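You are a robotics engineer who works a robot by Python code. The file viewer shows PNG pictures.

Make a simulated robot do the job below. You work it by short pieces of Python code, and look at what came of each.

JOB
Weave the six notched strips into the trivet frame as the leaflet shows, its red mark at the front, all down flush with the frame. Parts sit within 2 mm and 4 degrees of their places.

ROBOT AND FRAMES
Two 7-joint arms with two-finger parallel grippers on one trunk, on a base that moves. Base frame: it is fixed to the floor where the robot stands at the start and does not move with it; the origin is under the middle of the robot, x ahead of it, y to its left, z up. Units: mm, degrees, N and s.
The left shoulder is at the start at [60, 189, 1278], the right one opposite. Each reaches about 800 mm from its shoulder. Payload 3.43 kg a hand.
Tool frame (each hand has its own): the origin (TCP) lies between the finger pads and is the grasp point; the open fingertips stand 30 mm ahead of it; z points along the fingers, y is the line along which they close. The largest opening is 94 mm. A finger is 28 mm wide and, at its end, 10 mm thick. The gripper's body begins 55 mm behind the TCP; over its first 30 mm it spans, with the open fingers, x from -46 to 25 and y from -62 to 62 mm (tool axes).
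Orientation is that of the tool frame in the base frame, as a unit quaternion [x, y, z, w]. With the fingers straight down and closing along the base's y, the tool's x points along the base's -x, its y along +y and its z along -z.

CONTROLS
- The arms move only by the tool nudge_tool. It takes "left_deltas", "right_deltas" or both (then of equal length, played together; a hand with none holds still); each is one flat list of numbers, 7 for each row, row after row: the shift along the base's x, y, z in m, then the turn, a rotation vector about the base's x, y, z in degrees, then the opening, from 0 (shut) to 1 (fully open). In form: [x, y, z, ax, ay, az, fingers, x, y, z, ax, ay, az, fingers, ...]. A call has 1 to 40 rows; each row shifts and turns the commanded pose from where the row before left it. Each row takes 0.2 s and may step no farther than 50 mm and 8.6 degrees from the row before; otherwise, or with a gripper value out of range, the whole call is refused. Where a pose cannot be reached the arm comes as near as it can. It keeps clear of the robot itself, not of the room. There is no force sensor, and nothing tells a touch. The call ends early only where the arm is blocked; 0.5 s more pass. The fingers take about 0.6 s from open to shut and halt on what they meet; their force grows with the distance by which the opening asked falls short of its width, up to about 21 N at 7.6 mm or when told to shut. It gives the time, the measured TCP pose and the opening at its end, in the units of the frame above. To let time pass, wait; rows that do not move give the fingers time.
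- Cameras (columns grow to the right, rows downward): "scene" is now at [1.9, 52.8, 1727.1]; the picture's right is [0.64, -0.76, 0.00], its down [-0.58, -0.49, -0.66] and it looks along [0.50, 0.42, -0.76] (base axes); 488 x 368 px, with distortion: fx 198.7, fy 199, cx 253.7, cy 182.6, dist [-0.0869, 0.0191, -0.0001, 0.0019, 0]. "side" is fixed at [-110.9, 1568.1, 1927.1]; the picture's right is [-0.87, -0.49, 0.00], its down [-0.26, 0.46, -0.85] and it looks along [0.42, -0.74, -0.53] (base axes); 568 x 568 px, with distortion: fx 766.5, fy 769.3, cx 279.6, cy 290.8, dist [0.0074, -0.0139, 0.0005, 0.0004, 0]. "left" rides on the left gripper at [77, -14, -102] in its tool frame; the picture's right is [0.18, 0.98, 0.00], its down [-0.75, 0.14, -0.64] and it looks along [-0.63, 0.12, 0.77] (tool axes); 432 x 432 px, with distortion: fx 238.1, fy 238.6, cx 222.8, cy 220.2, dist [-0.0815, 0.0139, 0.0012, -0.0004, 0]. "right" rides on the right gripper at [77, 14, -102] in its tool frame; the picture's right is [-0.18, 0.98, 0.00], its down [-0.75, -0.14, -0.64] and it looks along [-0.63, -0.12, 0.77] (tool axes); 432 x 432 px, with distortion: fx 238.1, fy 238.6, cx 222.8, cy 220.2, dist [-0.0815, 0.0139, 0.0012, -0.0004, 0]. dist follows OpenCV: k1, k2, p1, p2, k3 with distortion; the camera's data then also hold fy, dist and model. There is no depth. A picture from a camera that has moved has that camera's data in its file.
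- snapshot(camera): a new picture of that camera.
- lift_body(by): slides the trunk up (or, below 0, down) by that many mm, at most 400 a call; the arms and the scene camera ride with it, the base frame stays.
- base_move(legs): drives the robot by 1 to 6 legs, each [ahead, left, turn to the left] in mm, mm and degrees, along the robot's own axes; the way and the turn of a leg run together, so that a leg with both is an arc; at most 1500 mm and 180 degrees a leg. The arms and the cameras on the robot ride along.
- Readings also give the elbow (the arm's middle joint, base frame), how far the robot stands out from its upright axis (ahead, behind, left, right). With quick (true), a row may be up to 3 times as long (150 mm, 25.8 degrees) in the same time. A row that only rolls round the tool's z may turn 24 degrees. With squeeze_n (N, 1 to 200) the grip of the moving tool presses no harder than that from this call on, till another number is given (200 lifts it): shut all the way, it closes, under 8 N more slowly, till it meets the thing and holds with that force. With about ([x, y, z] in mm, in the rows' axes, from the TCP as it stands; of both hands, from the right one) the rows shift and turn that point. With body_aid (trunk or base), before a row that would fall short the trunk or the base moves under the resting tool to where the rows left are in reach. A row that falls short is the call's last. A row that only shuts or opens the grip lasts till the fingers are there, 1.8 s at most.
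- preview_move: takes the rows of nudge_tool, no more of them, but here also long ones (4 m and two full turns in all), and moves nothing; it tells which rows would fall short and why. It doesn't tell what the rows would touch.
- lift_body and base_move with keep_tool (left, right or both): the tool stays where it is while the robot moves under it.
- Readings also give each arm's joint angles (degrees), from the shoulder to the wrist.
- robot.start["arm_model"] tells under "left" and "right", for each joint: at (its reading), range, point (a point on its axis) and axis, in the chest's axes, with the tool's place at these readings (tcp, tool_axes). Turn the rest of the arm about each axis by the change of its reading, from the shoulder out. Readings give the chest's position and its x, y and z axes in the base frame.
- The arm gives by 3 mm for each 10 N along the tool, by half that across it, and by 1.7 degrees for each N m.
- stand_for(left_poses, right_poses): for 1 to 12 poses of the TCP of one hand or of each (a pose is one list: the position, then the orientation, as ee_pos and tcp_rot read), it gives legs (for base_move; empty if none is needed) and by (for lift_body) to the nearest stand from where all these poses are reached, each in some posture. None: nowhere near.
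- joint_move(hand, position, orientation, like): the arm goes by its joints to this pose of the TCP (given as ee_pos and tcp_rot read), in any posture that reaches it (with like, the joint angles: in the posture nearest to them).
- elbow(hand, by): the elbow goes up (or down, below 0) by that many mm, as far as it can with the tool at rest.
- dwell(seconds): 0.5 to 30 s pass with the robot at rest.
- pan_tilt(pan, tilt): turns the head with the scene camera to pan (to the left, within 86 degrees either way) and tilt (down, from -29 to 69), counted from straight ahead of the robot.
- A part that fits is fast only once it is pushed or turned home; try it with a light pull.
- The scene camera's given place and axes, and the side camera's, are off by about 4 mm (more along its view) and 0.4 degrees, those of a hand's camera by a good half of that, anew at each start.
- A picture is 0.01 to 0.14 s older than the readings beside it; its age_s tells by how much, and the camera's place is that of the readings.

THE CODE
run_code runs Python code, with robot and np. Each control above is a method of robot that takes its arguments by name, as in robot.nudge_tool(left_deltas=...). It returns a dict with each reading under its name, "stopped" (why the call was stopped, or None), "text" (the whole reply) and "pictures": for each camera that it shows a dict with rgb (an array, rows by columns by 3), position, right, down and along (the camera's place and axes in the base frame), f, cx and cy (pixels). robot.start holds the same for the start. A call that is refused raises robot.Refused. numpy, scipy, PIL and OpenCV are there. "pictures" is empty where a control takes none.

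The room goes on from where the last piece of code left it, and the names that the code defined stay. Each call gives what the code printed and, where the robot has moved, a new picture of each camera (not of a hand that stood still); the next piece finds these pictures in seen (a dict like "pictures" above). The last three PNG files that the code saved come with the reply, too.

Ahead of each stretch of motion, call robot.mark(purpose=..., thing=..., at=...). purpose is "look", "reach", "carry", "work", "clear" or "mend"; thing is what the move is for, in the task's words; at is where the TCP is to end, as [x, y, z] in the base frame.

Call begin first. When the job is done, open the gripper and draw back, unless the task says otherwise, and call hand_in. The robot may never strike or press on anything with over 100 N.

Request:
begin()

```text
The code runs in /workdir/runs/start0.
time: 0.0
left_ee_pos: [324.8, 390.1, 1169.7]
left_tcp_rot: [0.001, 1.0, -0.002, -0.001]
left_opening: 94.0
left_joint angles: [37.1, 10.4, 16.5, 113.2, 0.0, 39.9, -37.1]
left_elbow: [167.1, 265.6, 1558.2]
right_ee_pos: [349.3, 38.6, 1204.5]
right_tcp_rot: [0.001, 1.0, -0.001, -0.001]
right_opening: 94.0
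right_joint angles: [-38.3, 14.1, 11.4, 105.3, 0.0, 49.1, 38.3]
right_elbow: [169.8, -103.3, 1559.4]
trunk travel left (down, up): [-850.0, 140.0]
robot x, y, heading: [-0.4, 2.6, 0.1]
stands out: [402.0, 230.0, 452.0, 279.0]
chest position: [1.4, 1.7, 1278.1]
chest axes: [[1.0, 0.0, -0.001], [0.0, 1.0, -0.0011], [0.001, 0.0011, 1.0]]
head pan, tilt: [40.2, 48.9]
at 0 s; pictures: scene, right, left, side
```

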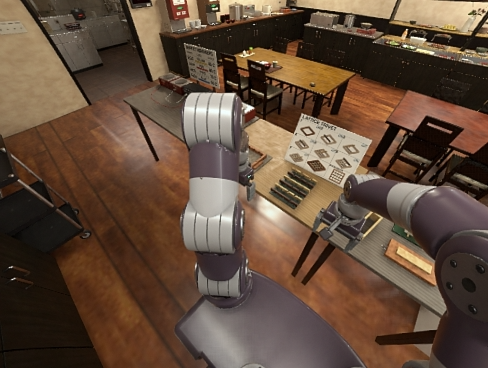

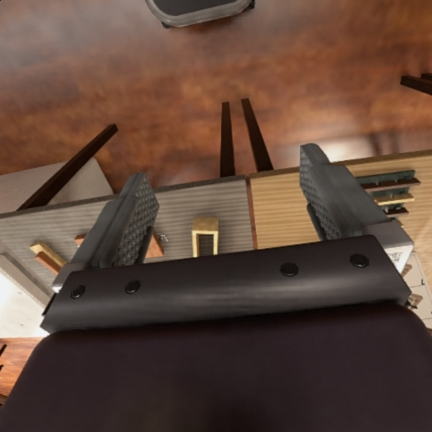

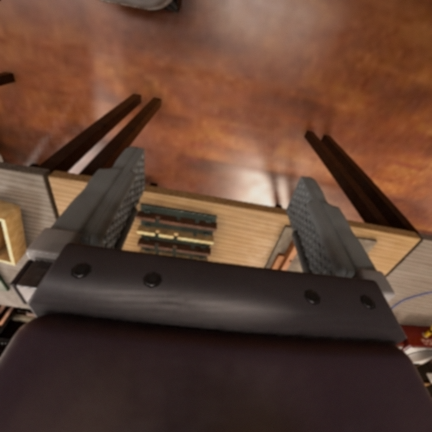

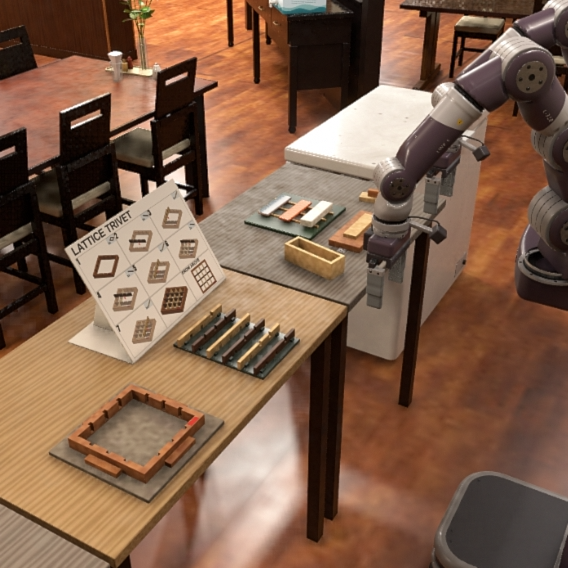

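```python
import numpy as np, cv2
from PIL import Image
print(robot.start.keys())
for k,v in robot.start.items():
    if k not in('pictures','text'): print(k,v)
for k,v in robot.start['pictures'].items():
    print(k,{a:b for a,b in v.items() if a!='rgb'})
def save(rgb,name,box=None,s=3):
    im=Image.fromarray(np.asarray(rgb).astype(np.uint8))
    if box: im=im.crop(box)
    im=im.resize((int(im.width*s),int(im.height*s)),Image.BICUBIC); im.save(name)
P=robot.start['pictures']
save(P['side']['rgb'],'a.png',(55,170,245,370),6)
save(P['side']['rgb'],'b.png',(160,285,315,390),7)
save(P['side']['rgb'],'c.png',(40,370,235,510),6)
```

```text
dict_keys(['stopped', 'text', 'time', 'left_ee_pos', 'left_tcp_rot', 'left_opening', 'left_joint angles', 'left_elbow', 'right_ee_pos', 'right_tcp_rot', 'right_opening', 'right_joint angles', 'right_elbow', 'trunk travel left (down, up)', 'robot x, y, heading', 'stands out', 'chest position', 'chest axes', 'head pan, tilt', 'pictures', 'arm_model'])
stopped None
time 0.0
left_ee_pos [324.8, 390.1, 1169.7]
left_tcp_rot [0.001, 1.0, -0.002, -0.001]
left_opening 94.0
left_joint angles [37.1, 10.4, 16.5, 113.2, 0.0, 39.9, -37.1]
left_elbow [167.1, 265.6, 1558.2]
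right_ee_pos [349.3, 38.6, 1204.5]
right_tcp_rot [0.001, 1.0, -0.001, -0.001]
right_opening 94.0
right_joint angles [-38.3, 14.1, 11.4, 105.3, 0.0, 49.1, 38.3]
right_elbow [169.8, -103.3, 1559.4]
trunk travel left (down, up) [-850.0, 140.0]
robot x, y, heading [-0.4, 2.6, 0.1]
stands out [402.0, 230.0, 452.0, 279.0]
chest position [1.4, 1.7, 1278.1]
chest axes [[1.0, 0.0, -0.001], [0.0, 1.0, -0.0011], [0.001, 0.0011, 1.0]]
head pan, tilt [40.2, 48.9]
arm_model {'left': {'at': [37.14, 10.38, 16.5, 113.18, -0.01, 39.95, -37.13], 'range': [[-129.0, 129.0], [-18.0, 155.0], [-26.0, 95.0], [2.0, 147.0], [-164.0, 164.0], [-115.0, 55.0], [-172.0, 172.0]], 'point': [[58.9, 187.5, -99.3], [58.8, 187.4, 0.7], [81.4, 204.5, 156.9], [163.2, 266.3, 283.0], [228.7, 316.0, 239.0], [323.0, 387.4, 98.2], [323.0, 387.5, 28.2]], 'axis': [[-0.001, -0.0011, 1.0], [-0.6038, 0.7972, 0.0003], [-0.6038, 0.7972, 0.0003], [-0.6038, 0.7972, 0.0003], [-0.5126, -0.3885, 0.7657], [-0.6037, 0.7972, 0.0004], [-0.0009, -0.0012, 1.0]], 'slides': [False, False, False, False, False, False, False], 'tcp': [323.2, 387.7, -106.8], 'tool_axes': [[-1.0, 0.0, -0.0009], [0.0, 1.0, 0.0012], [0.0009, 0.0012, -1.0]]}, 'right': {'at': [-38.27, 14.1, 11.43, 105.34, 0.0, 49.13, 38.27], 'range': [[-129.0, 129.0], [-18.0, 155.0], [-26.0, 95.0], [2.0, 147.0], [-164.0, 164.0], [-115.0, 55.0], [-172.0, 172.0]], 'point': [[58.9, -190.2, -99.8], [58.8, -190.3, 0.2], [89.0, -166.5, 154.3], [167.1, -104.9, 282.7], [236.4, -50.3, 252.5], [345.7, 36.0, 132.3], [345.7, 36.1, 62.3]], 'axis': [[0.001, 0.0011, -1.0], [-0.6193, 0.7851, 0.0003], [-0.6193, 0.7851, 0.0003], [-0.6193, 0.7851, 0.0003], [0.5943, 0.4691, -0.6533], [-0.6193, 0.7851, 0.0003], [0.0009, 0.0011, -1.0]], 'slides': [False, False, False, False, False, False, False], 'tcp':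 [345.9, 36.2, -72.7], 'tool_axes': [[-1.0, 0.0, -0.0009], [0.0, 1.0, 0.0011], [0.0009, 0.0011, -1.0]]}}
scene {'position': array([   1.9,   52.8, 1727.1]), 'right': array([ 6.449e-01, -7.642e-01,  2.000e-04]), 'down': array([-0.5769, -0.487 , -0.6558]), 'along': array([ 0.5013,  0.4228, -0.755 ]), 'f': 198.7, 'cx': 253.7, 'cy': 182.6, 'fy': 199.0, 'dist': array([-0.0869,  0.0191, -0.0001,  0.0019,  0.    ]), 'model': 'radial', 'age_s': 0.048}
right {'position': array([ 272.2,   53.5, 1306.2]), 'right': array([ 0.1838,  0.983 , -0.0016]), 'down': array([ 0.7537, -0.1398,  0.6421]), 'along': array([ 0.631 , -0.1193, -0.7666]), 'f': 238.1, 'cx': 222.8, 'cy': 220.2, 'fy': 238.6, 'dist': array([-0.0815,  0.0139,  0.0012, -0.0004,  0.    ]), 'model': 'radial', 'age_s': 0.041}
left {'position': array([ 248.8,  376.8, 1271.3]), 'right': array([-1.833e-01,  9.831e-01,  3.000e-04]), 'down': array([0.7549, 0.1406, 0.6407]), 'along': array([ 0.6297,  0.1177, -0.7679]), 'f': 238.1, 'cx': 222.8, 'cy': 220.2, 'fy': 238.6, 'dist': array([-0.0815,  0.0139,  0.0012, -0.0004,  0.    ]), 'model': 'radial', 'age_s': 0.046}
side {'position': array([-110.9, 1568.1, 1927.1]), 'right': array([-0.8689, -0.4949,  0.    ]), 'down': array([-0.2635,  0.4626, -0.8465]), 'along': array([ 0.419 , -0.7355, -0.5324]), 'f': 766.5, 'cx': 279.6, 'cy': 290.8, 'fy': 769.3, 'dist': array([ 0.0074, -0.0139,  0.0005,  0.0004,  0.    ]), 'model': 'radial', 'age_s': 0.129}
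at 0 s; pictures: a.png, b.png, c.png
```

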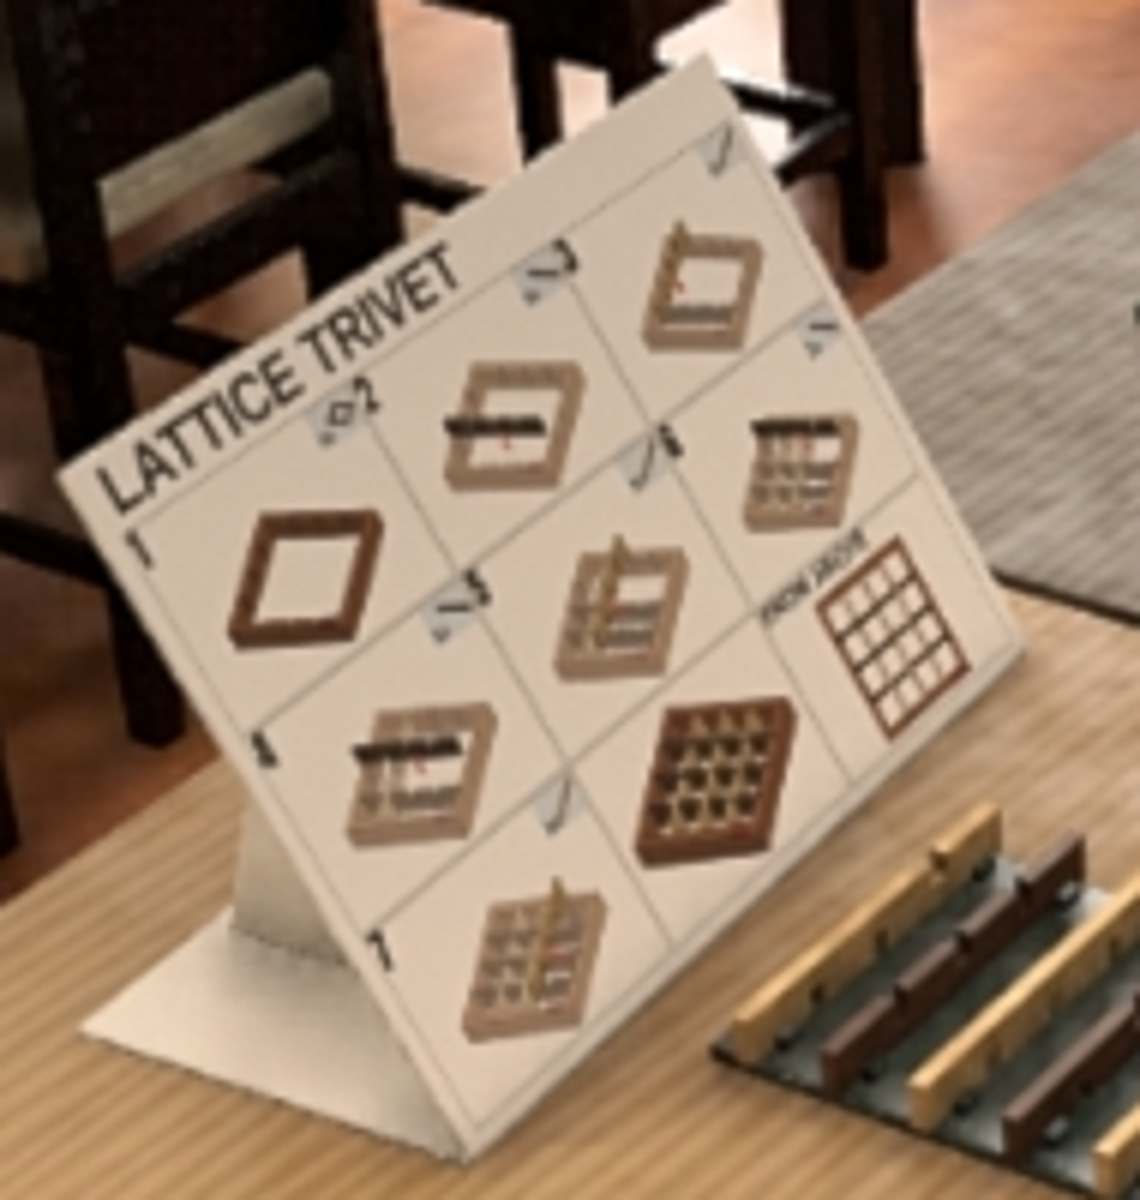

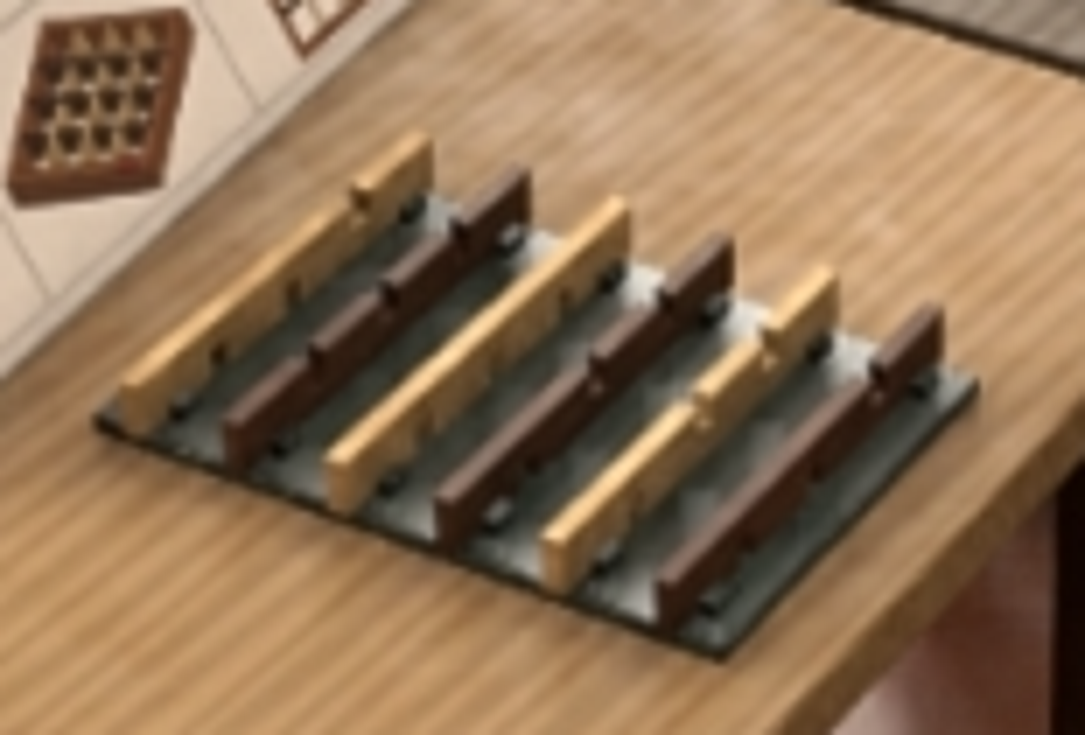

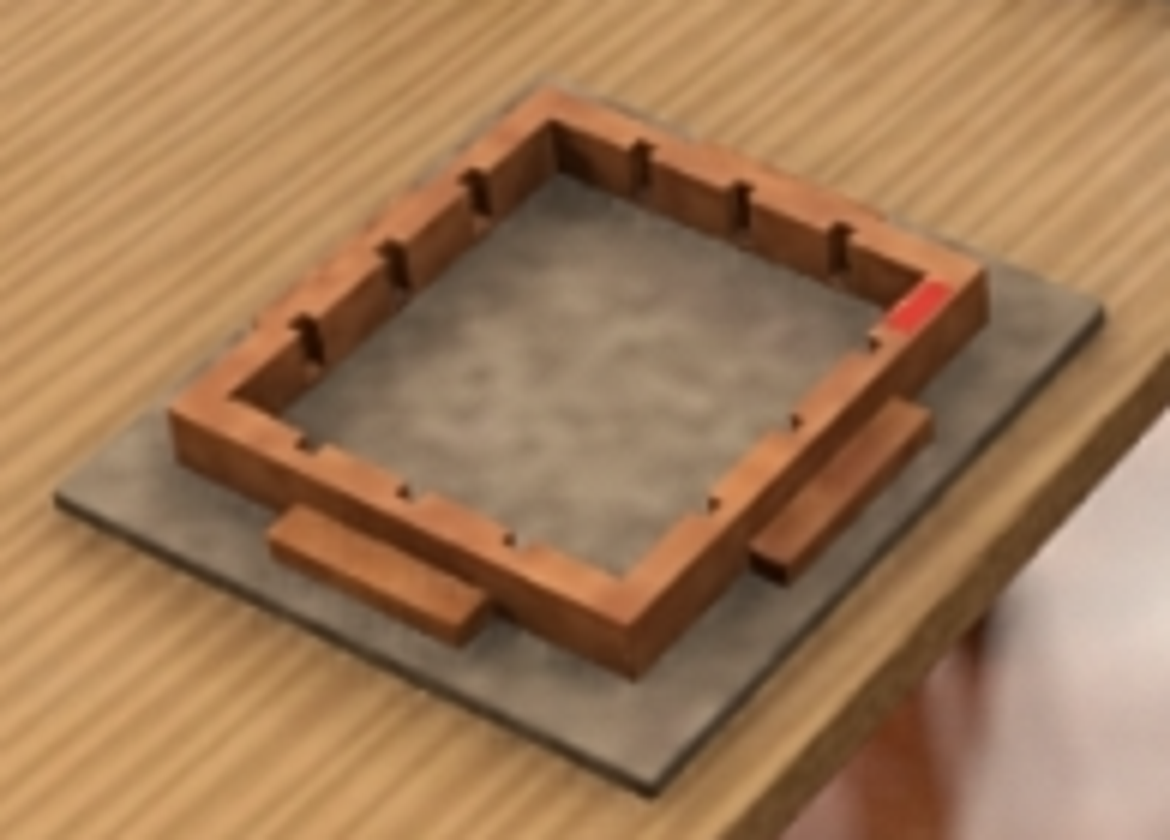

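```python
from scipy.spatial.transform import Rotation as Rot
from scipy.optimize import least_squares
def K(c): return np.array([[c['f'],0,c['cx']],[0,c.get('fy',c['f']),c['cy']],[0,0,1.]])
def RC(c):
    M=np.array([c['right'],c['down'],c['along']],float); U,S,V=np.linalg.svd(M); return U@V
def proj(c,X):
    X=np.atleast_2d(np.array(X,float)); Y=(X-c['position'])@RC(c).T
    p,_=cv2.projectPoints(Y,np.zeros(3),np.zeros(3),K(c),np.array(c['dist'],float)); return p[:,0]
def ray(c,uv):
    uv=np.array(uv,float).reshape(-1,1,2)
    n=cv2.undistortPointsIter(uv,K(c),np.array(c['dist'],float),None,None,(3,50,1e-9))[:,0]
    d=np.c_[n,np.ones(len(n))]@RC(c); return d/np.linalg.norm(d,axis=1)[:,None]
def onz(c,uv,z):
    d=ray(c,uv); t=(z-c['position'][2])/d[:,2]; return c['position']+d*t[:,None]
def tri(obs):
    A=np.zeros((3,3));b=np.zeros(3)
    for c,uv in obs:
        d=ray(c,uv)[0]; M=np.eye(3)-np.outer(d,d); A+=M; b+=M@c['position']
    X=np.linalg.solve(A,b); return X,[np.round(proj(c,X)[0]-uv,1) for c,uv in obs]
np.set_printoptions(precision=1,suppress=True,linewidth=160)
save(P['scene']['rgb'],'a.png',(230,100,400,260),7)
save(P['left']['rgb'],'b.png',(20,150,432,290),3)
save(P['right']['rgb'],'c.png',(230,130,432,290),5)
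```

```text
at 0 s; pictures: a.png, b.png, c.png
```

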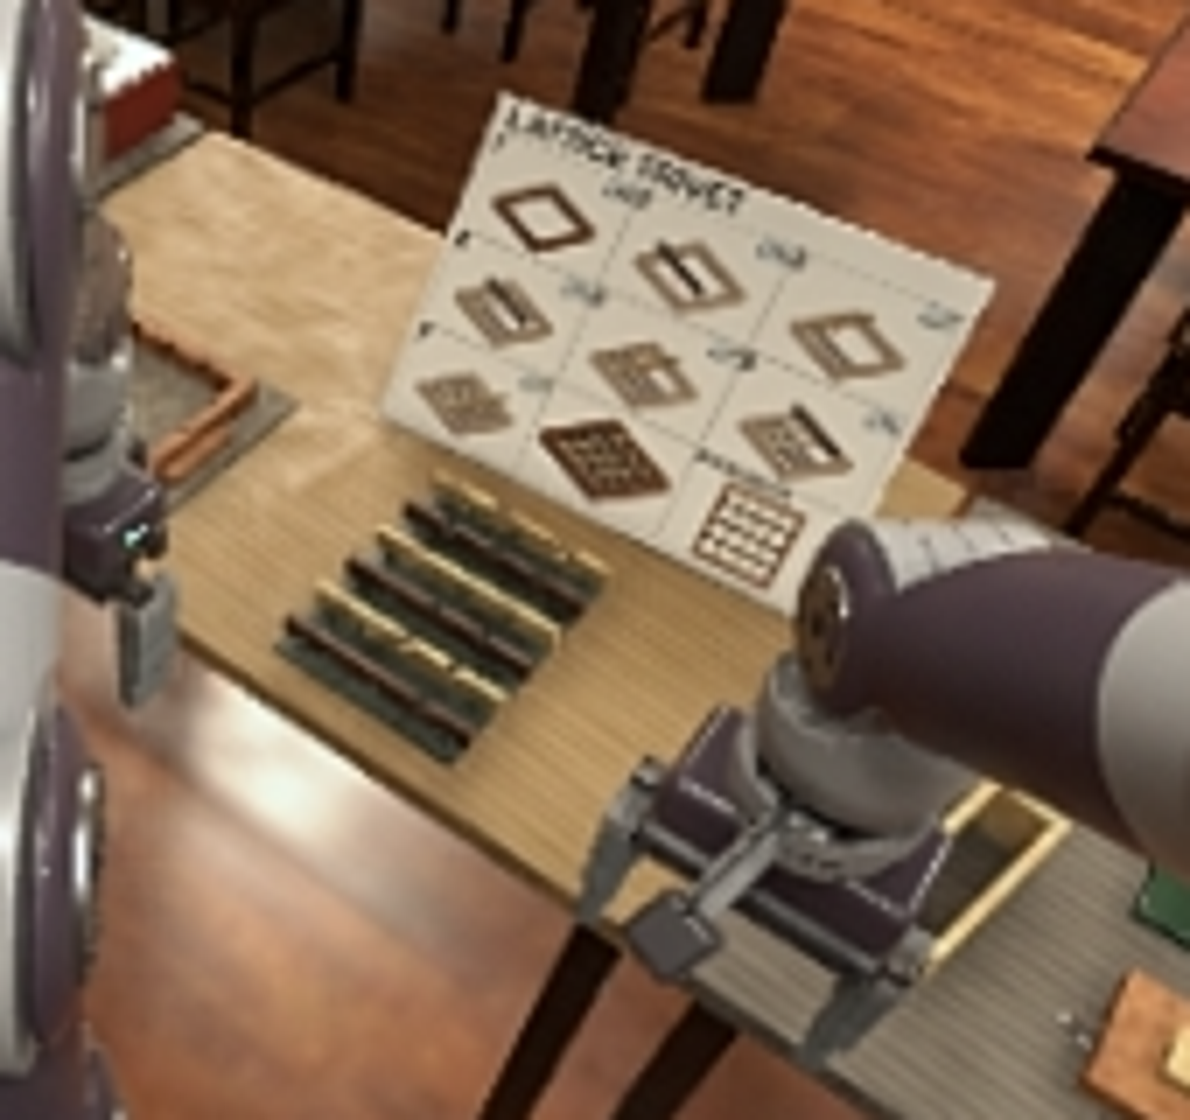

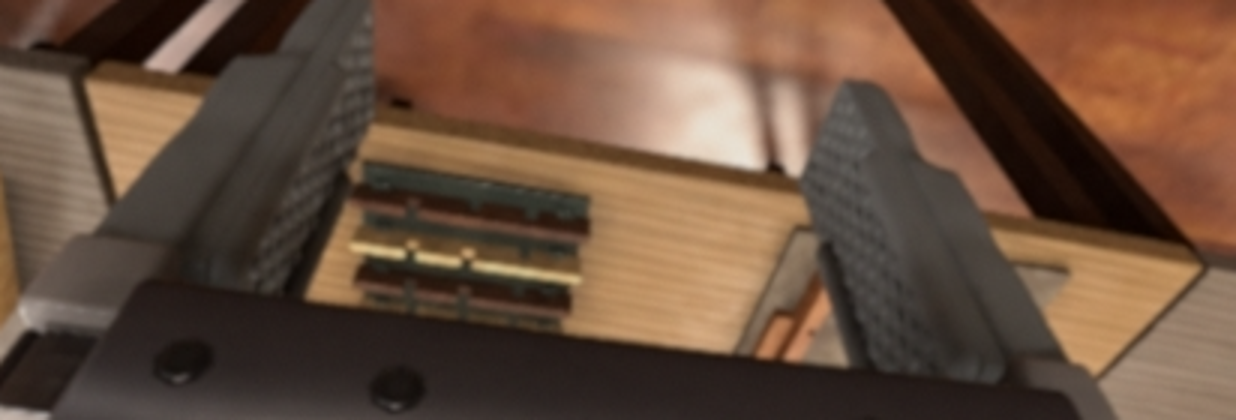

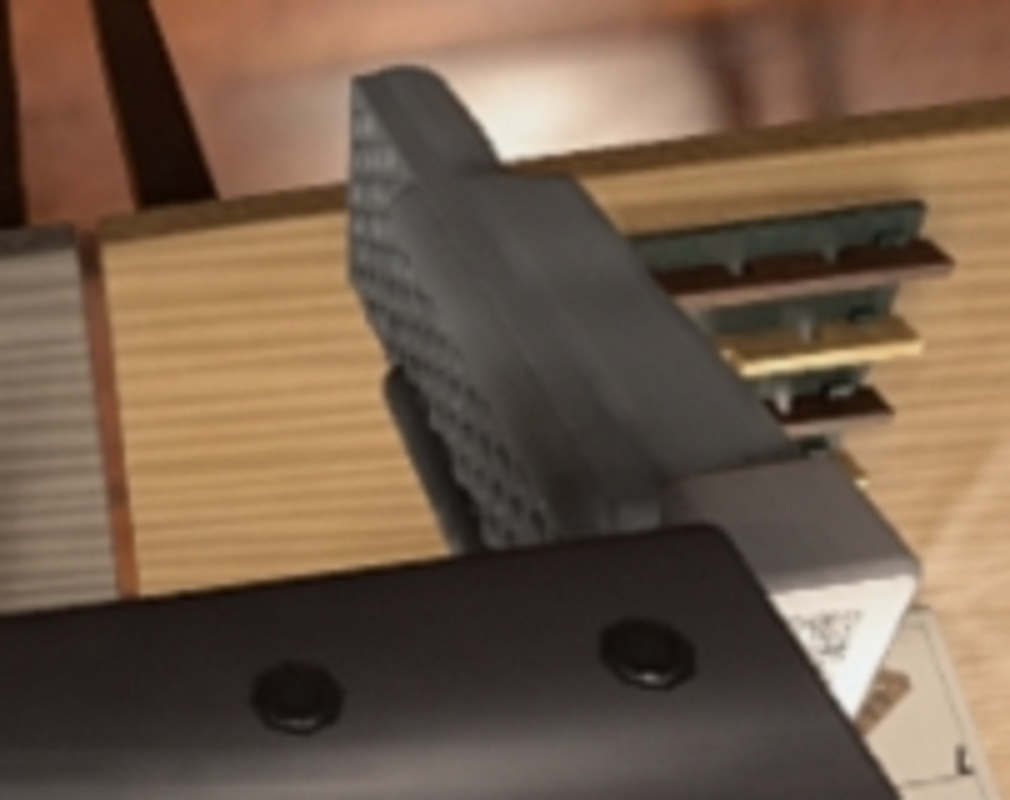

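```python
def px(box,s,X,Y): return np.array([box[0]+(X+.5)/s-.5, box[1]+(Y+.5)/s-.5])
S,C,L,R_=P['side'],P['scene'],P['left'],P['right']
sb=lambda X,Y:px((160,285),7,X,Y); sa=lambda X,Y:px((55,170),6,X,Y); sc=lambda X,Y:px((40,370),6,X,Y)
ca=lambda X,Y:px((230,100),7,X,Y); lb=lambda X,Y:px((20,150),3,X,Y); rc=lambda X,Y:px((230,130),5,X,Y)
print('rackFL',tri([(S,sb(722,652)),(C,ca(275,648)),(L,lb(588,199)),(R_,rc(922,205))]))
print('rackFR',tri([(S,sb(978,378)),(C,ca(452,763)),(L,lb(364,163))]))
print('leaf TL',tri([(S,sa(57,472)),(C,ca(503,92))]))
print('leaf TR',tri([(S,sa(706,52)),(C,ca(995,281))]))
print('leaf BL',tri([(S,sa(478,1140)),(C,ca(383,412))]))
print('matFR',tri([(S,sc(1105,305)),(L,lb(797,230))]))
print('matFL',tri([(S,sc(652,787)),(L,lb(1070,270))]))
print('matBR',tri([(S,sc(545,72)),(C,ca(300,403))]))
print('frameBR',tri([(S,sc(548,86)),(C,ca(252,380))]))
print('table corner',tri([(S,np.array([347,307.])),(R_,rc(102,240)),(L,lb(84,80))]))
```

```text
rackFL (array([580.3, 425.2, 857.9]), [array([1.2, 1. ]), array([0.7, 0.4]), array([1.2, 0.7]), array([1.1, 0.7])])
rackFR (array([576.5, 260.3, 862. ]), [array([1.4, 1.1]), array([ 0.3, -0. ]), array([0.5, 1.7])])
leaf TL (array([1015.5,  533.7, 1117.8]), [array([0.4, 0.8]), array([ 0.2, -0.3])])
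leaf TR (array([1033.8,  116.3, 1116.6]), [array([0.4, 0.9]), array([ 0.3, -0.4])])
leaf BL (array([865. , 519.9, 863.2]), [array([0.8, 1.1]), array([ 0.2, -0.4])])
matFR (array([579.9, 585.9, 859.6]), [array([0.5, 0.6]), array([-0.2,  0.6])])
matFL (array([582. , 833.7, 857.4]), [array([0.7, 0.8]), array([-0.2,  0.7])])
matBR (array([823.8, 585.5, 863.1]), [array([0.6, 0.7]), array([ 0.2, -0.3])])
frameBR (array([791.6, 618.9, 893.3]), [array([0.5, 0.6]), array([ 0.1, -0.2])])
table corner (array([544.5,  62.7, 849.4]), [array([1.4, 0.8]), array([0.1, 1.8]), array([0.7, 0.1])])
at 0 s; pictures: none, as the robot has not moved
```

```python
def ortho(c,o,eu,ev,w,h,s,img=None):
    uu,vv=np.meshgrid((np.arange(int(w*s))+.5)/s,(np.arange(int(h*s))+.5)/s)
    X=np.array(o,float)+uu[...,None]*np.array(eu,float)+vv[...,None]*np.array(ev,float)
    Y=(X-c['position'])@RC(c).T
    x=Y[...,0]/Y[...,2];y=Y[...,1]/Y[...,2];k1,k2,p1,p2,k3=c['dist'];r=x*x+y*y
    g=1+k1*r+k2*r*r+k3*r**3
    xd=x*g+2*p1*x*y+p2*(r+2*x*x);yd=y*g+p1*(r+2*y*y)+2*p2*x*y
    return cv2.remap(np.asarray(c['rgb'] if img is None else img),(c['f']*xd+c['cx']).astype('f4'),(c.get('fy',c['f'])*yd+c['cy']).astype('f4'),cv2.INTER_CUBIC)
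TL=np.array([1015.5,533.7,1117.8]);TR=np.array([1033.8,116.3,1116.6]);BL=np.array([865,519.9,863.2])
eu=(TR-TL)/np.linalg.norm(TR-TL);ev=(BL-TL)/np.linalg.norm(BL-TL)
print(np.linalg.norm(TR-TL),np.linalg.norm(BL-TL),eu@ev)
Image.fromarray(ortho(S,TL,eu,ev,420,300,3.5)).save('a.png')
Image.fromarray(ortho(C,TL,eu,ev,420,300,3)).save('b.png')
Image.fromarray(ortho(S,[860,860,885],[0,-1,0],[-1,0,0],640,330,2.3)).save('c.png')
```

```text
417.80269266724457 296.0774391945458 0.02676990915908987
at 0 s; pictures: a.png, b.png, c.png
```

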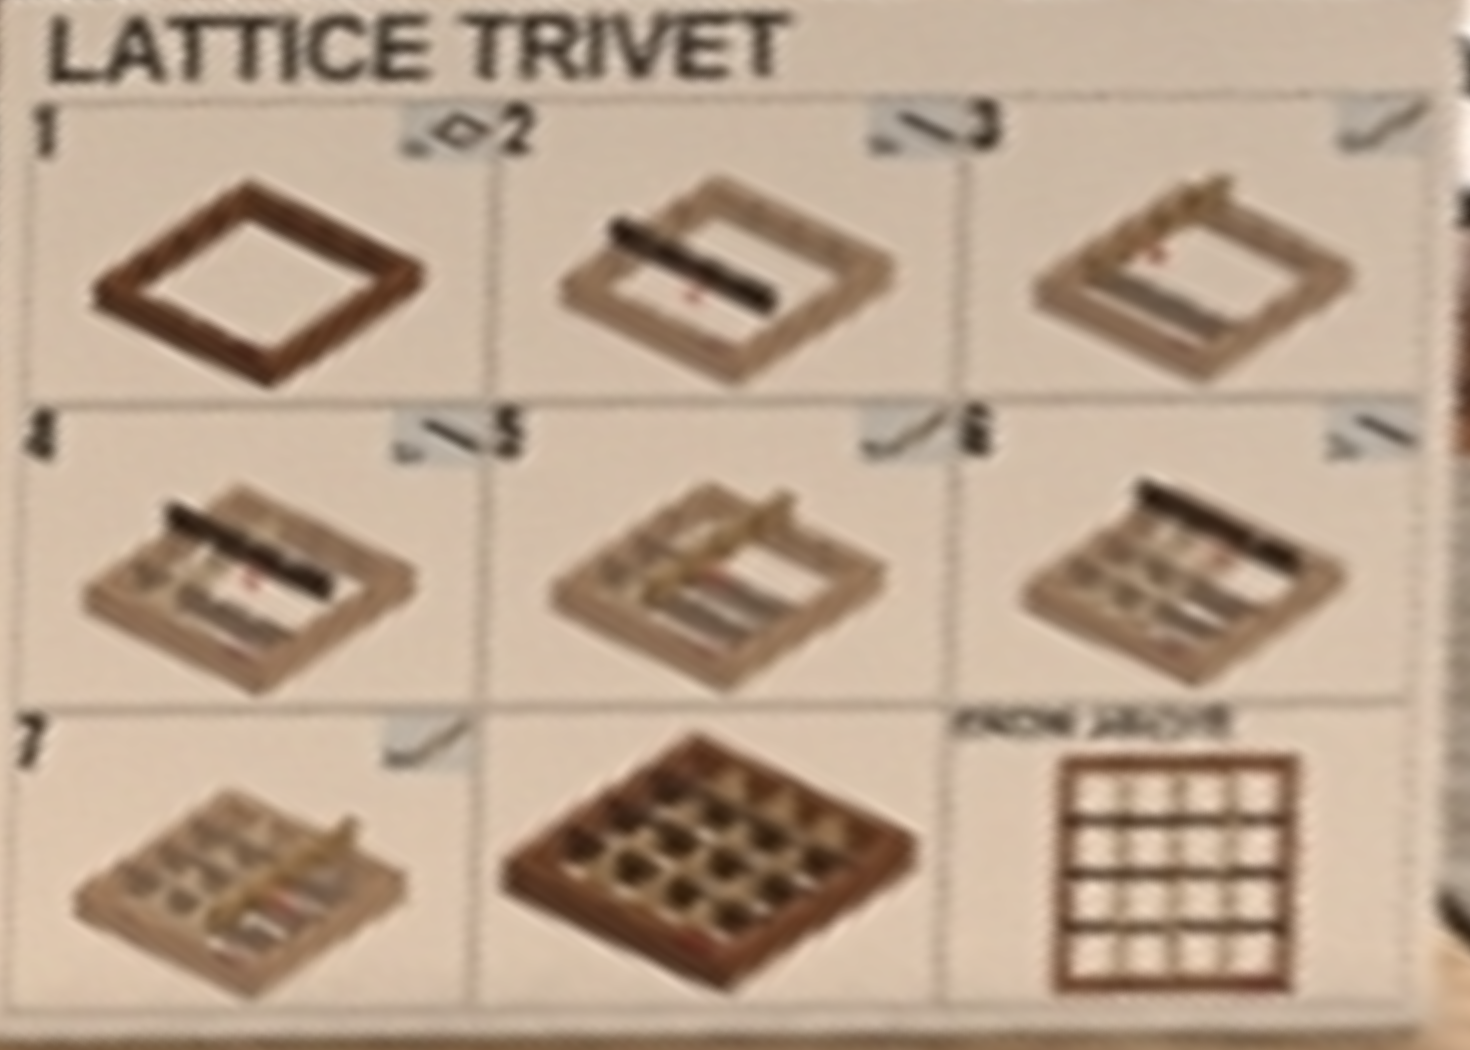

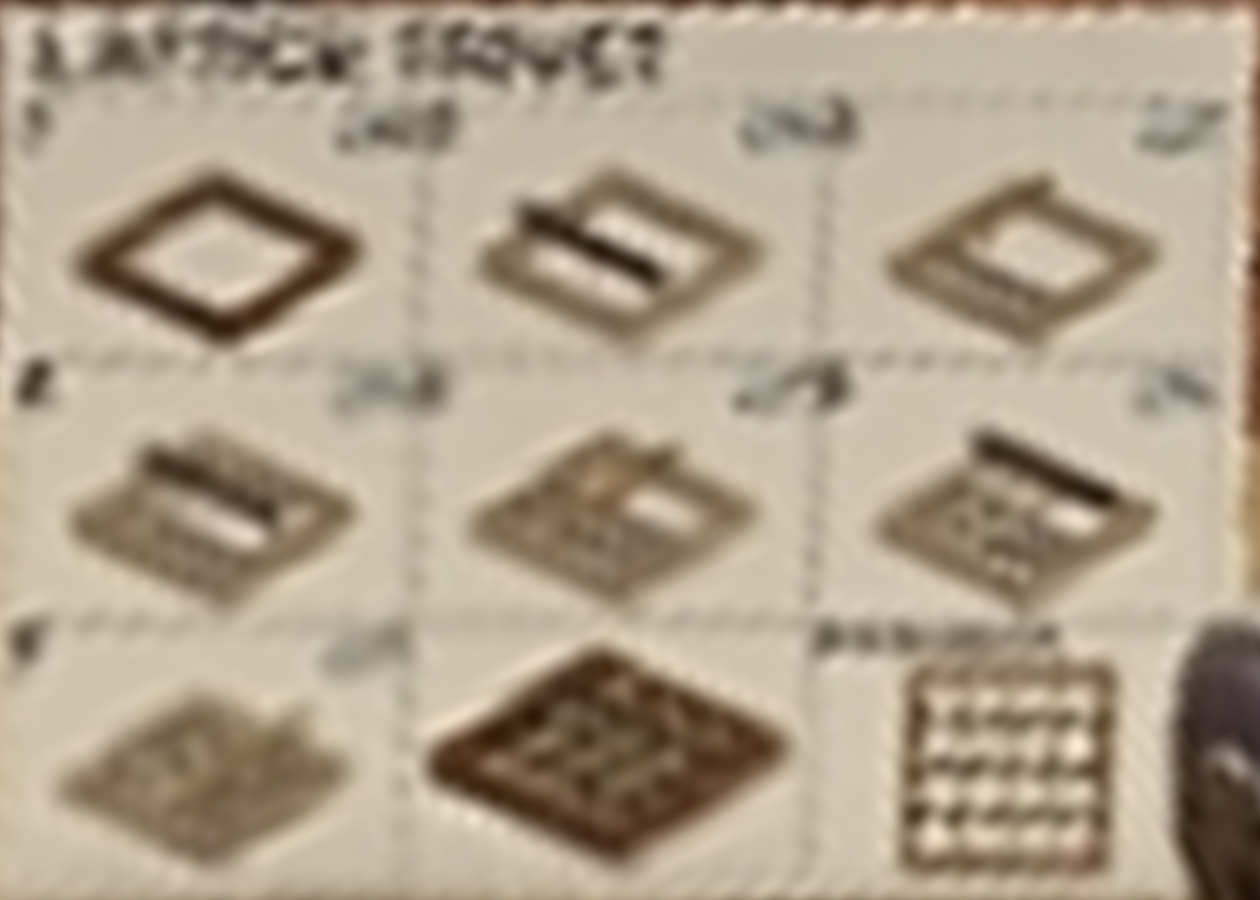

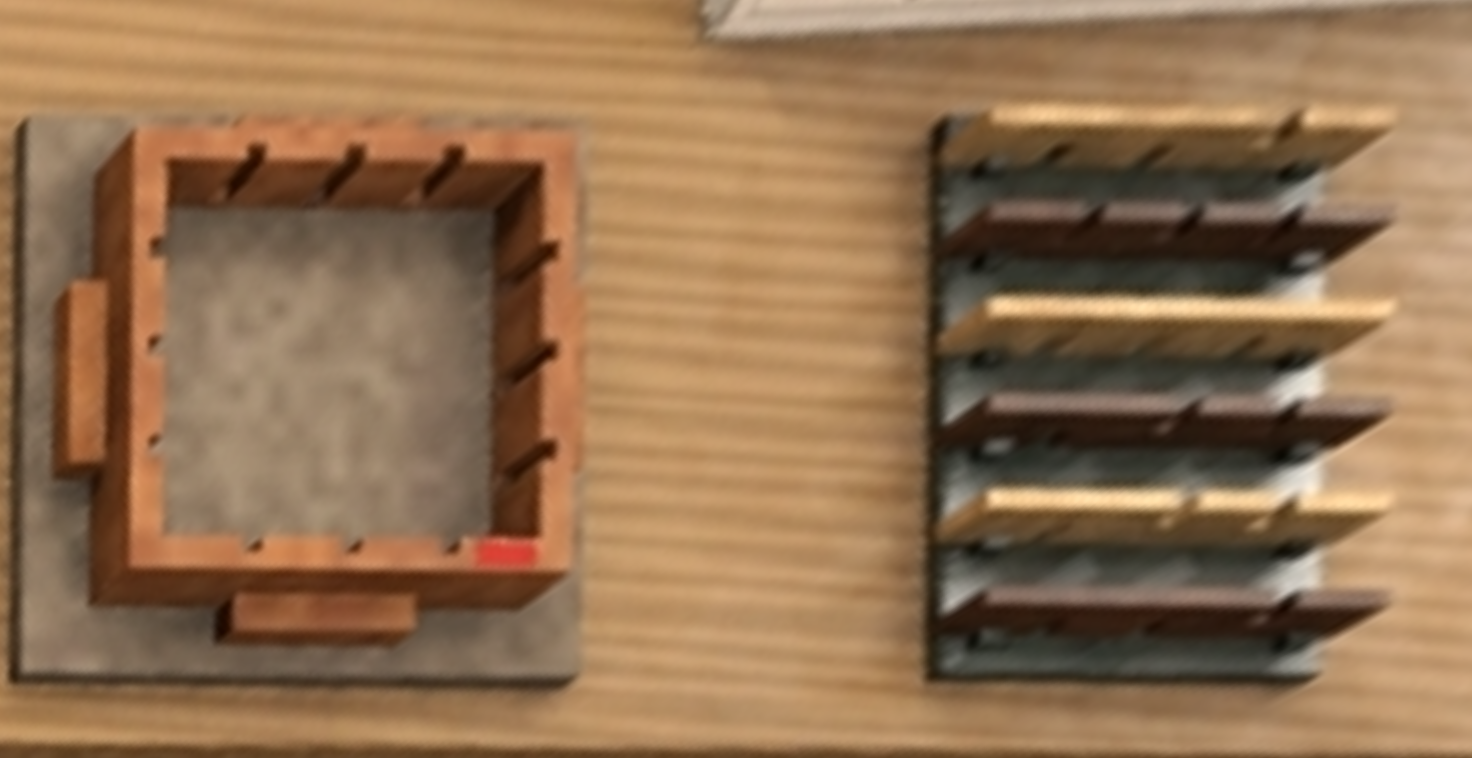

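```python
print('cart wheel',onz(C,[[85,236],[60,243],[10,262]],0))
print('cabinet',onz(C,[[60,285],[100,365],[5,245]],0))
print('base',onz(S,[[475,474],[440,530],[567,495]],300),onz(R_,[[165,25],[250,8]],300))
print('legs',onz(S,[[315,540],[332,517],[405,405]],0),onz(L,[[308,133],[325,136]],0))
print('left table things',onz(C,[[160,92],[190,100],[125,98],[250,135]],853))
def quat(yaw): return (Rot.from_euler('z',yaw,degrees=True)*Rot.from_quat([0,1,0,0])).as_quat()
poses=[[808,342,895,*quat(-90)],[808,342,1000,*quat(-90)],[598,342,895,*quat(-90)],[750,707,895,*quat(-90)],[730,750,895,*quat(0)],[730,750,1000,*quat(0)],[664,707,895,*quat(-90)]]
print(robot.stand_for(right_poses=[list(map(float,p)) for p in poses]))
save(C['rgb'],'a.png',None,3)
save(S['rgb'],'b.png',None,2)
```

```text
cart wheel [[ -460.7  1845.3     0. ]
 [ -667.3  1963.7     0. ]
 [-1054.7  2122.2    -0. ]]
cabinet [[ -793.6  1538.4     0. ]
 [ -775.7   764.9     0. ]
 [-1057.3  2372.6     0. ]]
base [[ 188.7  -98.5  300. ]
 [ 207.5  145.4  300. ]
 [ -59.4 -148.4  300. ]] [[ 216.8 -136.9  300. ]
 [ 224.8  151.7  300. ]]
legs [[ 591.   113.3   -0. ]
 [ 585.6    5.2    0. ]
 [ 585.7 -622.2    0. ]] [[ 602.3  913.1    0. ]
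 [ 598.3 1012.6    0. ]]
left table things [[ 901.2 2074.6  853. ]
 [ 983.4 1672.1  853. ]
 [ 605.6 2260.6  853. ]
 [ 920.6  863.9  853. ]]
{'stopped': None, 'text': 'legs: [[375.0, 600.0, 0.0]]\nby: 0.0', 'legs': [[375.0, 600.0, 0.0]], 'by': 0.0, 'pictures': {}}
at 0 s; pictures: scene, side, a.png, b.png
```

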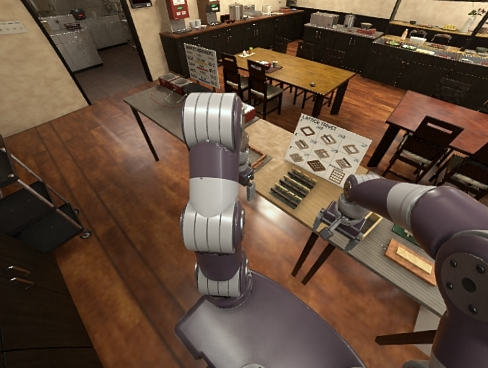

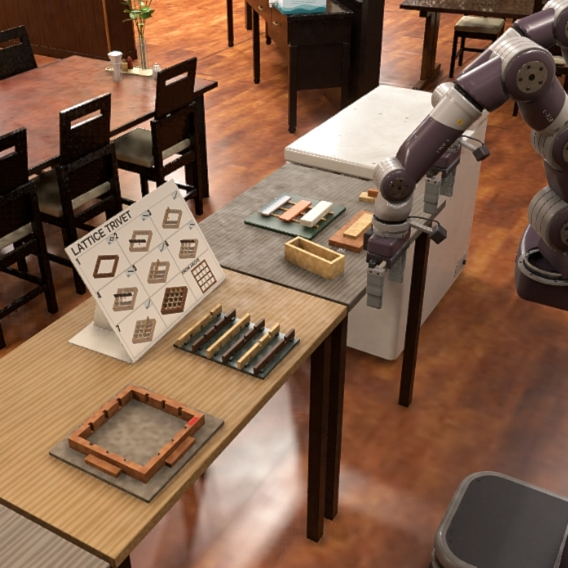

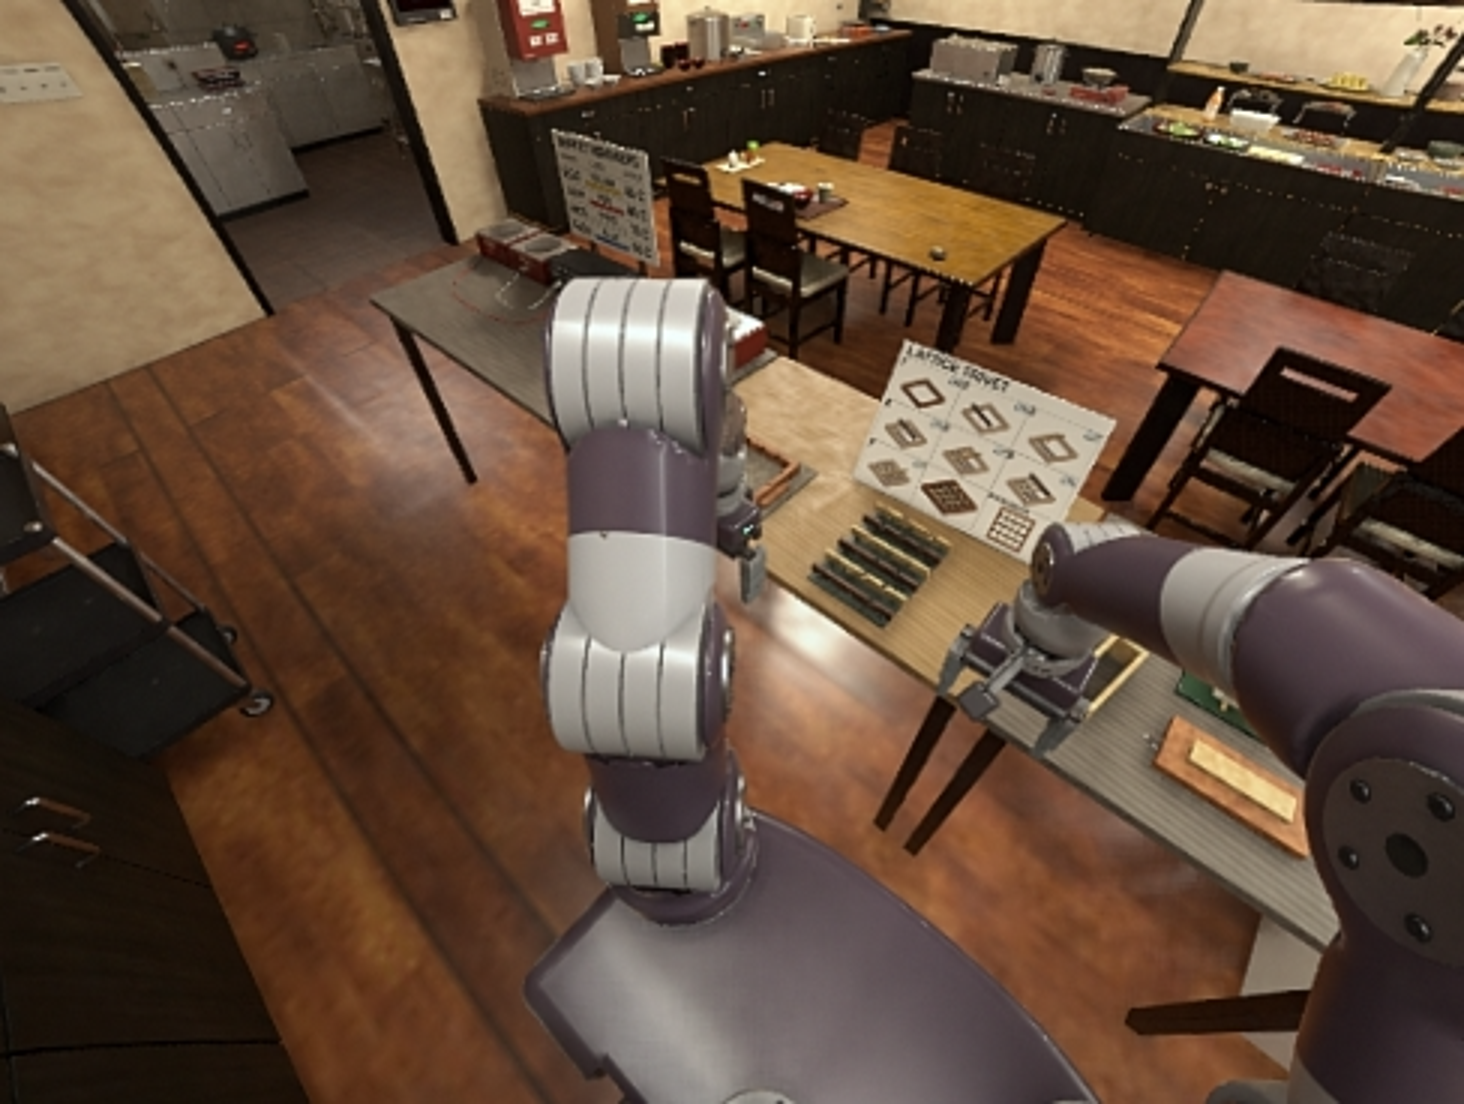

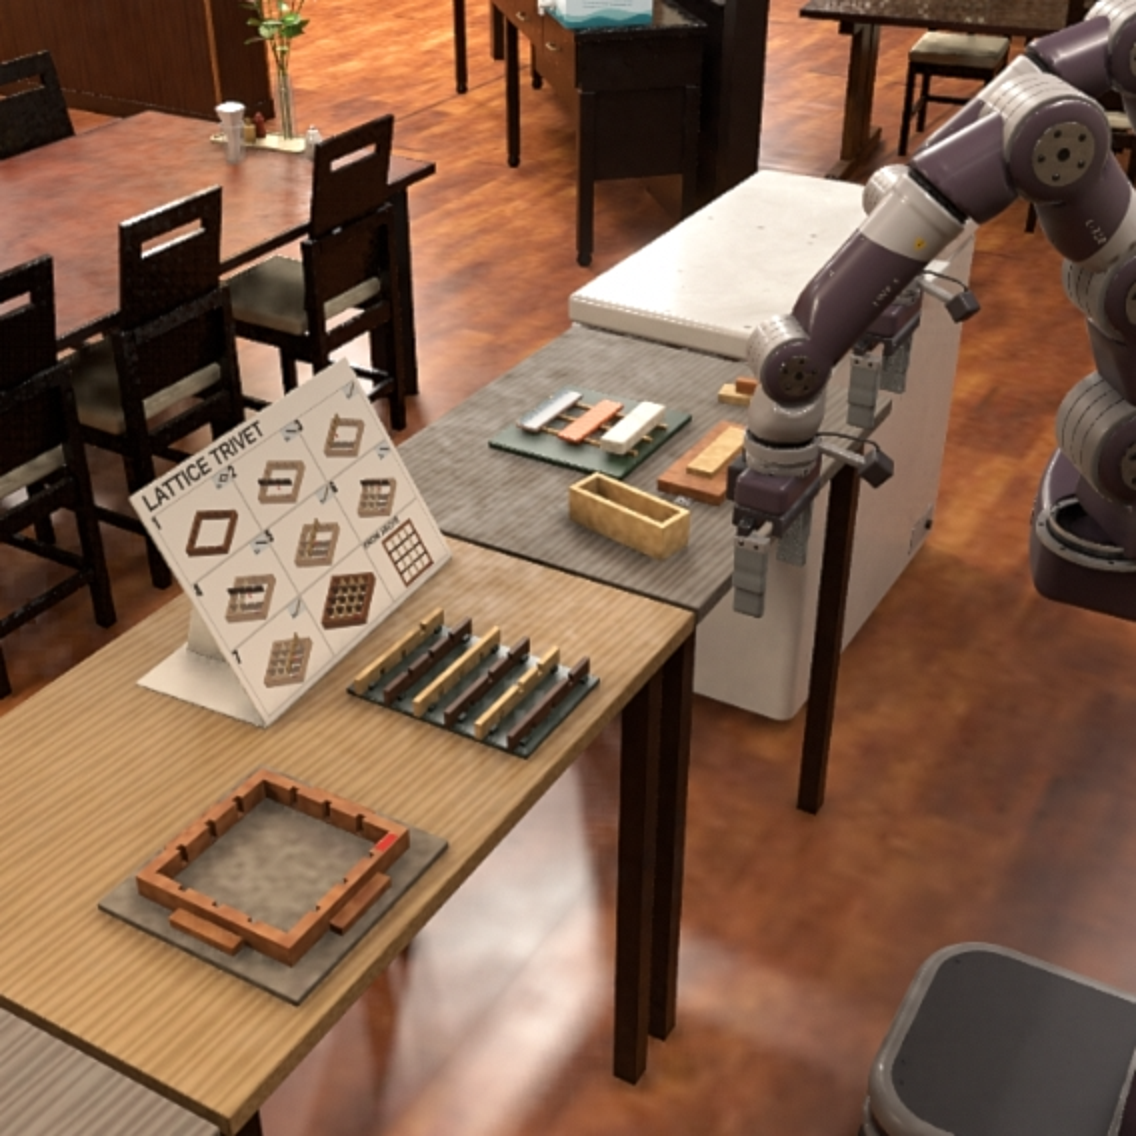

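```python
robot.mark(purpose="reach",thing="the notched strips and the trivet frame",at=[629,738,1204])
r=robot.base_move(legs=[[280,700,0]])
print(r['text'])
```

```text
time: 4.0
left_ee_pos: [597.9, 1114.1, 1168.0]
left_tcp_rot: [-0.002, 1.0, -0.001, -0.001]
left_opening: 94.0
left_joint angles: [36.9, 10.1, 16.5, 113.4, 0.0, 40.0, -36.9]
left_elbow: [436.4, 994.2, 1561.6]
right_ee_pos: [621.6, 763.7, 1203.2]
right_tcp_rot: [-0.002, 1.0, -0.001, -0.001]
right_opening: 94.0
right_joint angles: [-38.1, 13.8, 11.5, 105.6, 0.0, 49.1, 38.1]
right_elbow: [443.6, 616.5, 1562.3]
trunk travel left (down, up): [-850.0, 140.0]
robot x, y, heading: [274.2, 720.6, 0.1]
stands out: [403.0, 230.0, 453.0, 277.0]
chest position: [274.7, 726.8, 1277.4]
chest axes: [[1.0, 0.003, -0.0019], [-0.003, 1.0, -0.0033], [0.0019, 0.0033, 1.0]]
head pan, tilt: [40.2, 48.9]
at 4 s; pictures: scene, right, left, side
```

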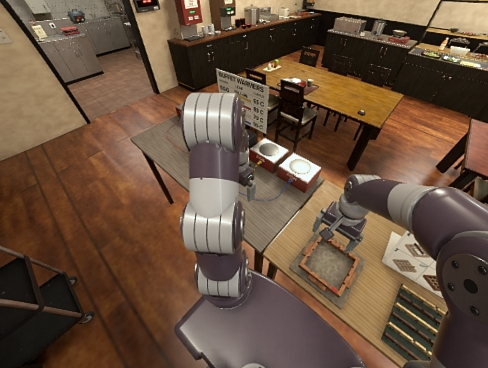

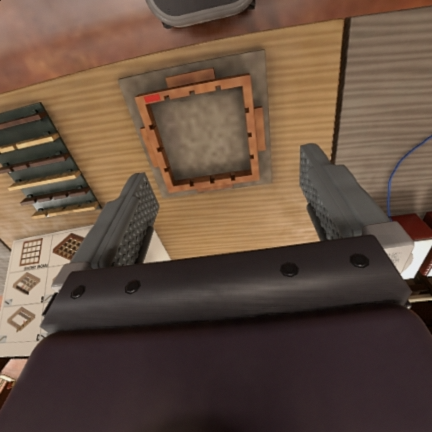

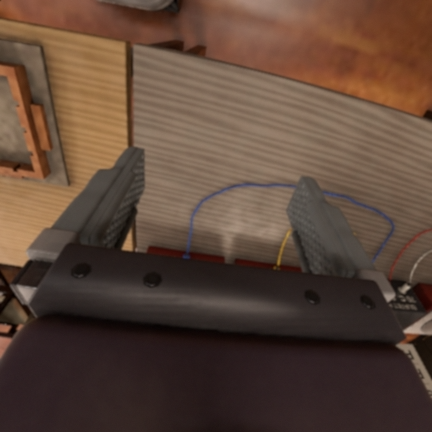

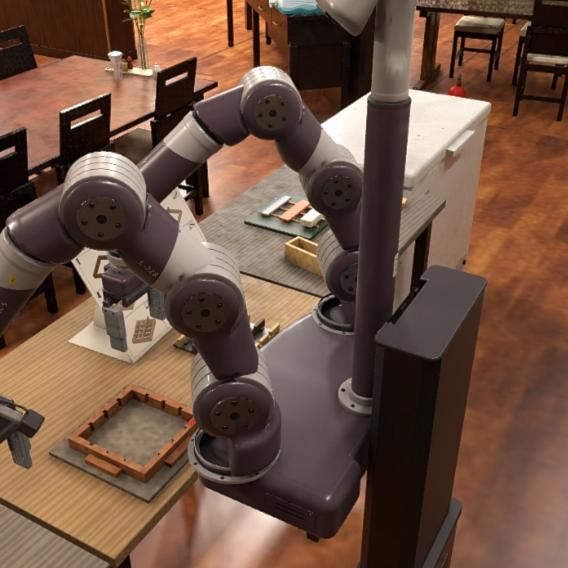

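```python
SH={}
def snap(name,cam='right'):
    r=robot.snapshot(camera=cam); c=dict(r['pictures'][cam])
    for k in('right_ee_pos','right_tcp_rot','right_opening','time','right_joint angles','chest position'):
        if k in r: c[k]=r[k]
    SH[name]=c; return c
c=snap('h0'); print({k:v for k,v in c.items() if k!='rgb'})
print({k:v for k,v in seen['right'].items() if k!='rgb'})
l0=snap('l0','left'); s1=snap('s1','side'); c1=snap('c1','scene')
save(c['rgb'],'a.png',(110,40,290,210),7)
save(c['rgb'],'b.png',(0,90,130,230),8)
Image.fromarray(ortho(c,[860,860,885],[0,-1,0],[-1,0,0],640,330,2.3)).save('c.png')
```

```text
{'position': array([ 547. ,  777.5, 1305.7]), 'right': array([ 0.2,  1. , -0. ]), 'down': array([ 0.8, -0.1,  0.6]), 'along': array([ 0.6, -0.1, -0.8]), 'f': 238.1, 'cx': 222.8, 'cy': 220.2, 'fy': 238.6, 'dist': array([-0.1,  0. ,  0. , -0. ,  0. ]), 'model': 'radial', 'age_s': 0.033}
{'position': array([ 547. ,  777.5, 1305.7]), 'right': array([ 0.2,  1. , -0. ]), 'down': array([ 0.8, -0.1,  0.6]), 'along': array([ 0.6, -0.1, -0.8]), 'f': 238.1, 'cx': 222.8, 'cy': 220.2, 'fy': 238.6, 'dist': array([-0.1,  0. ,  0. , -0. ,  0. ]), 'model': 'radial', 'age_s': 0.033}
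at 4 s; pictures: a.png, b.png, c.png
```

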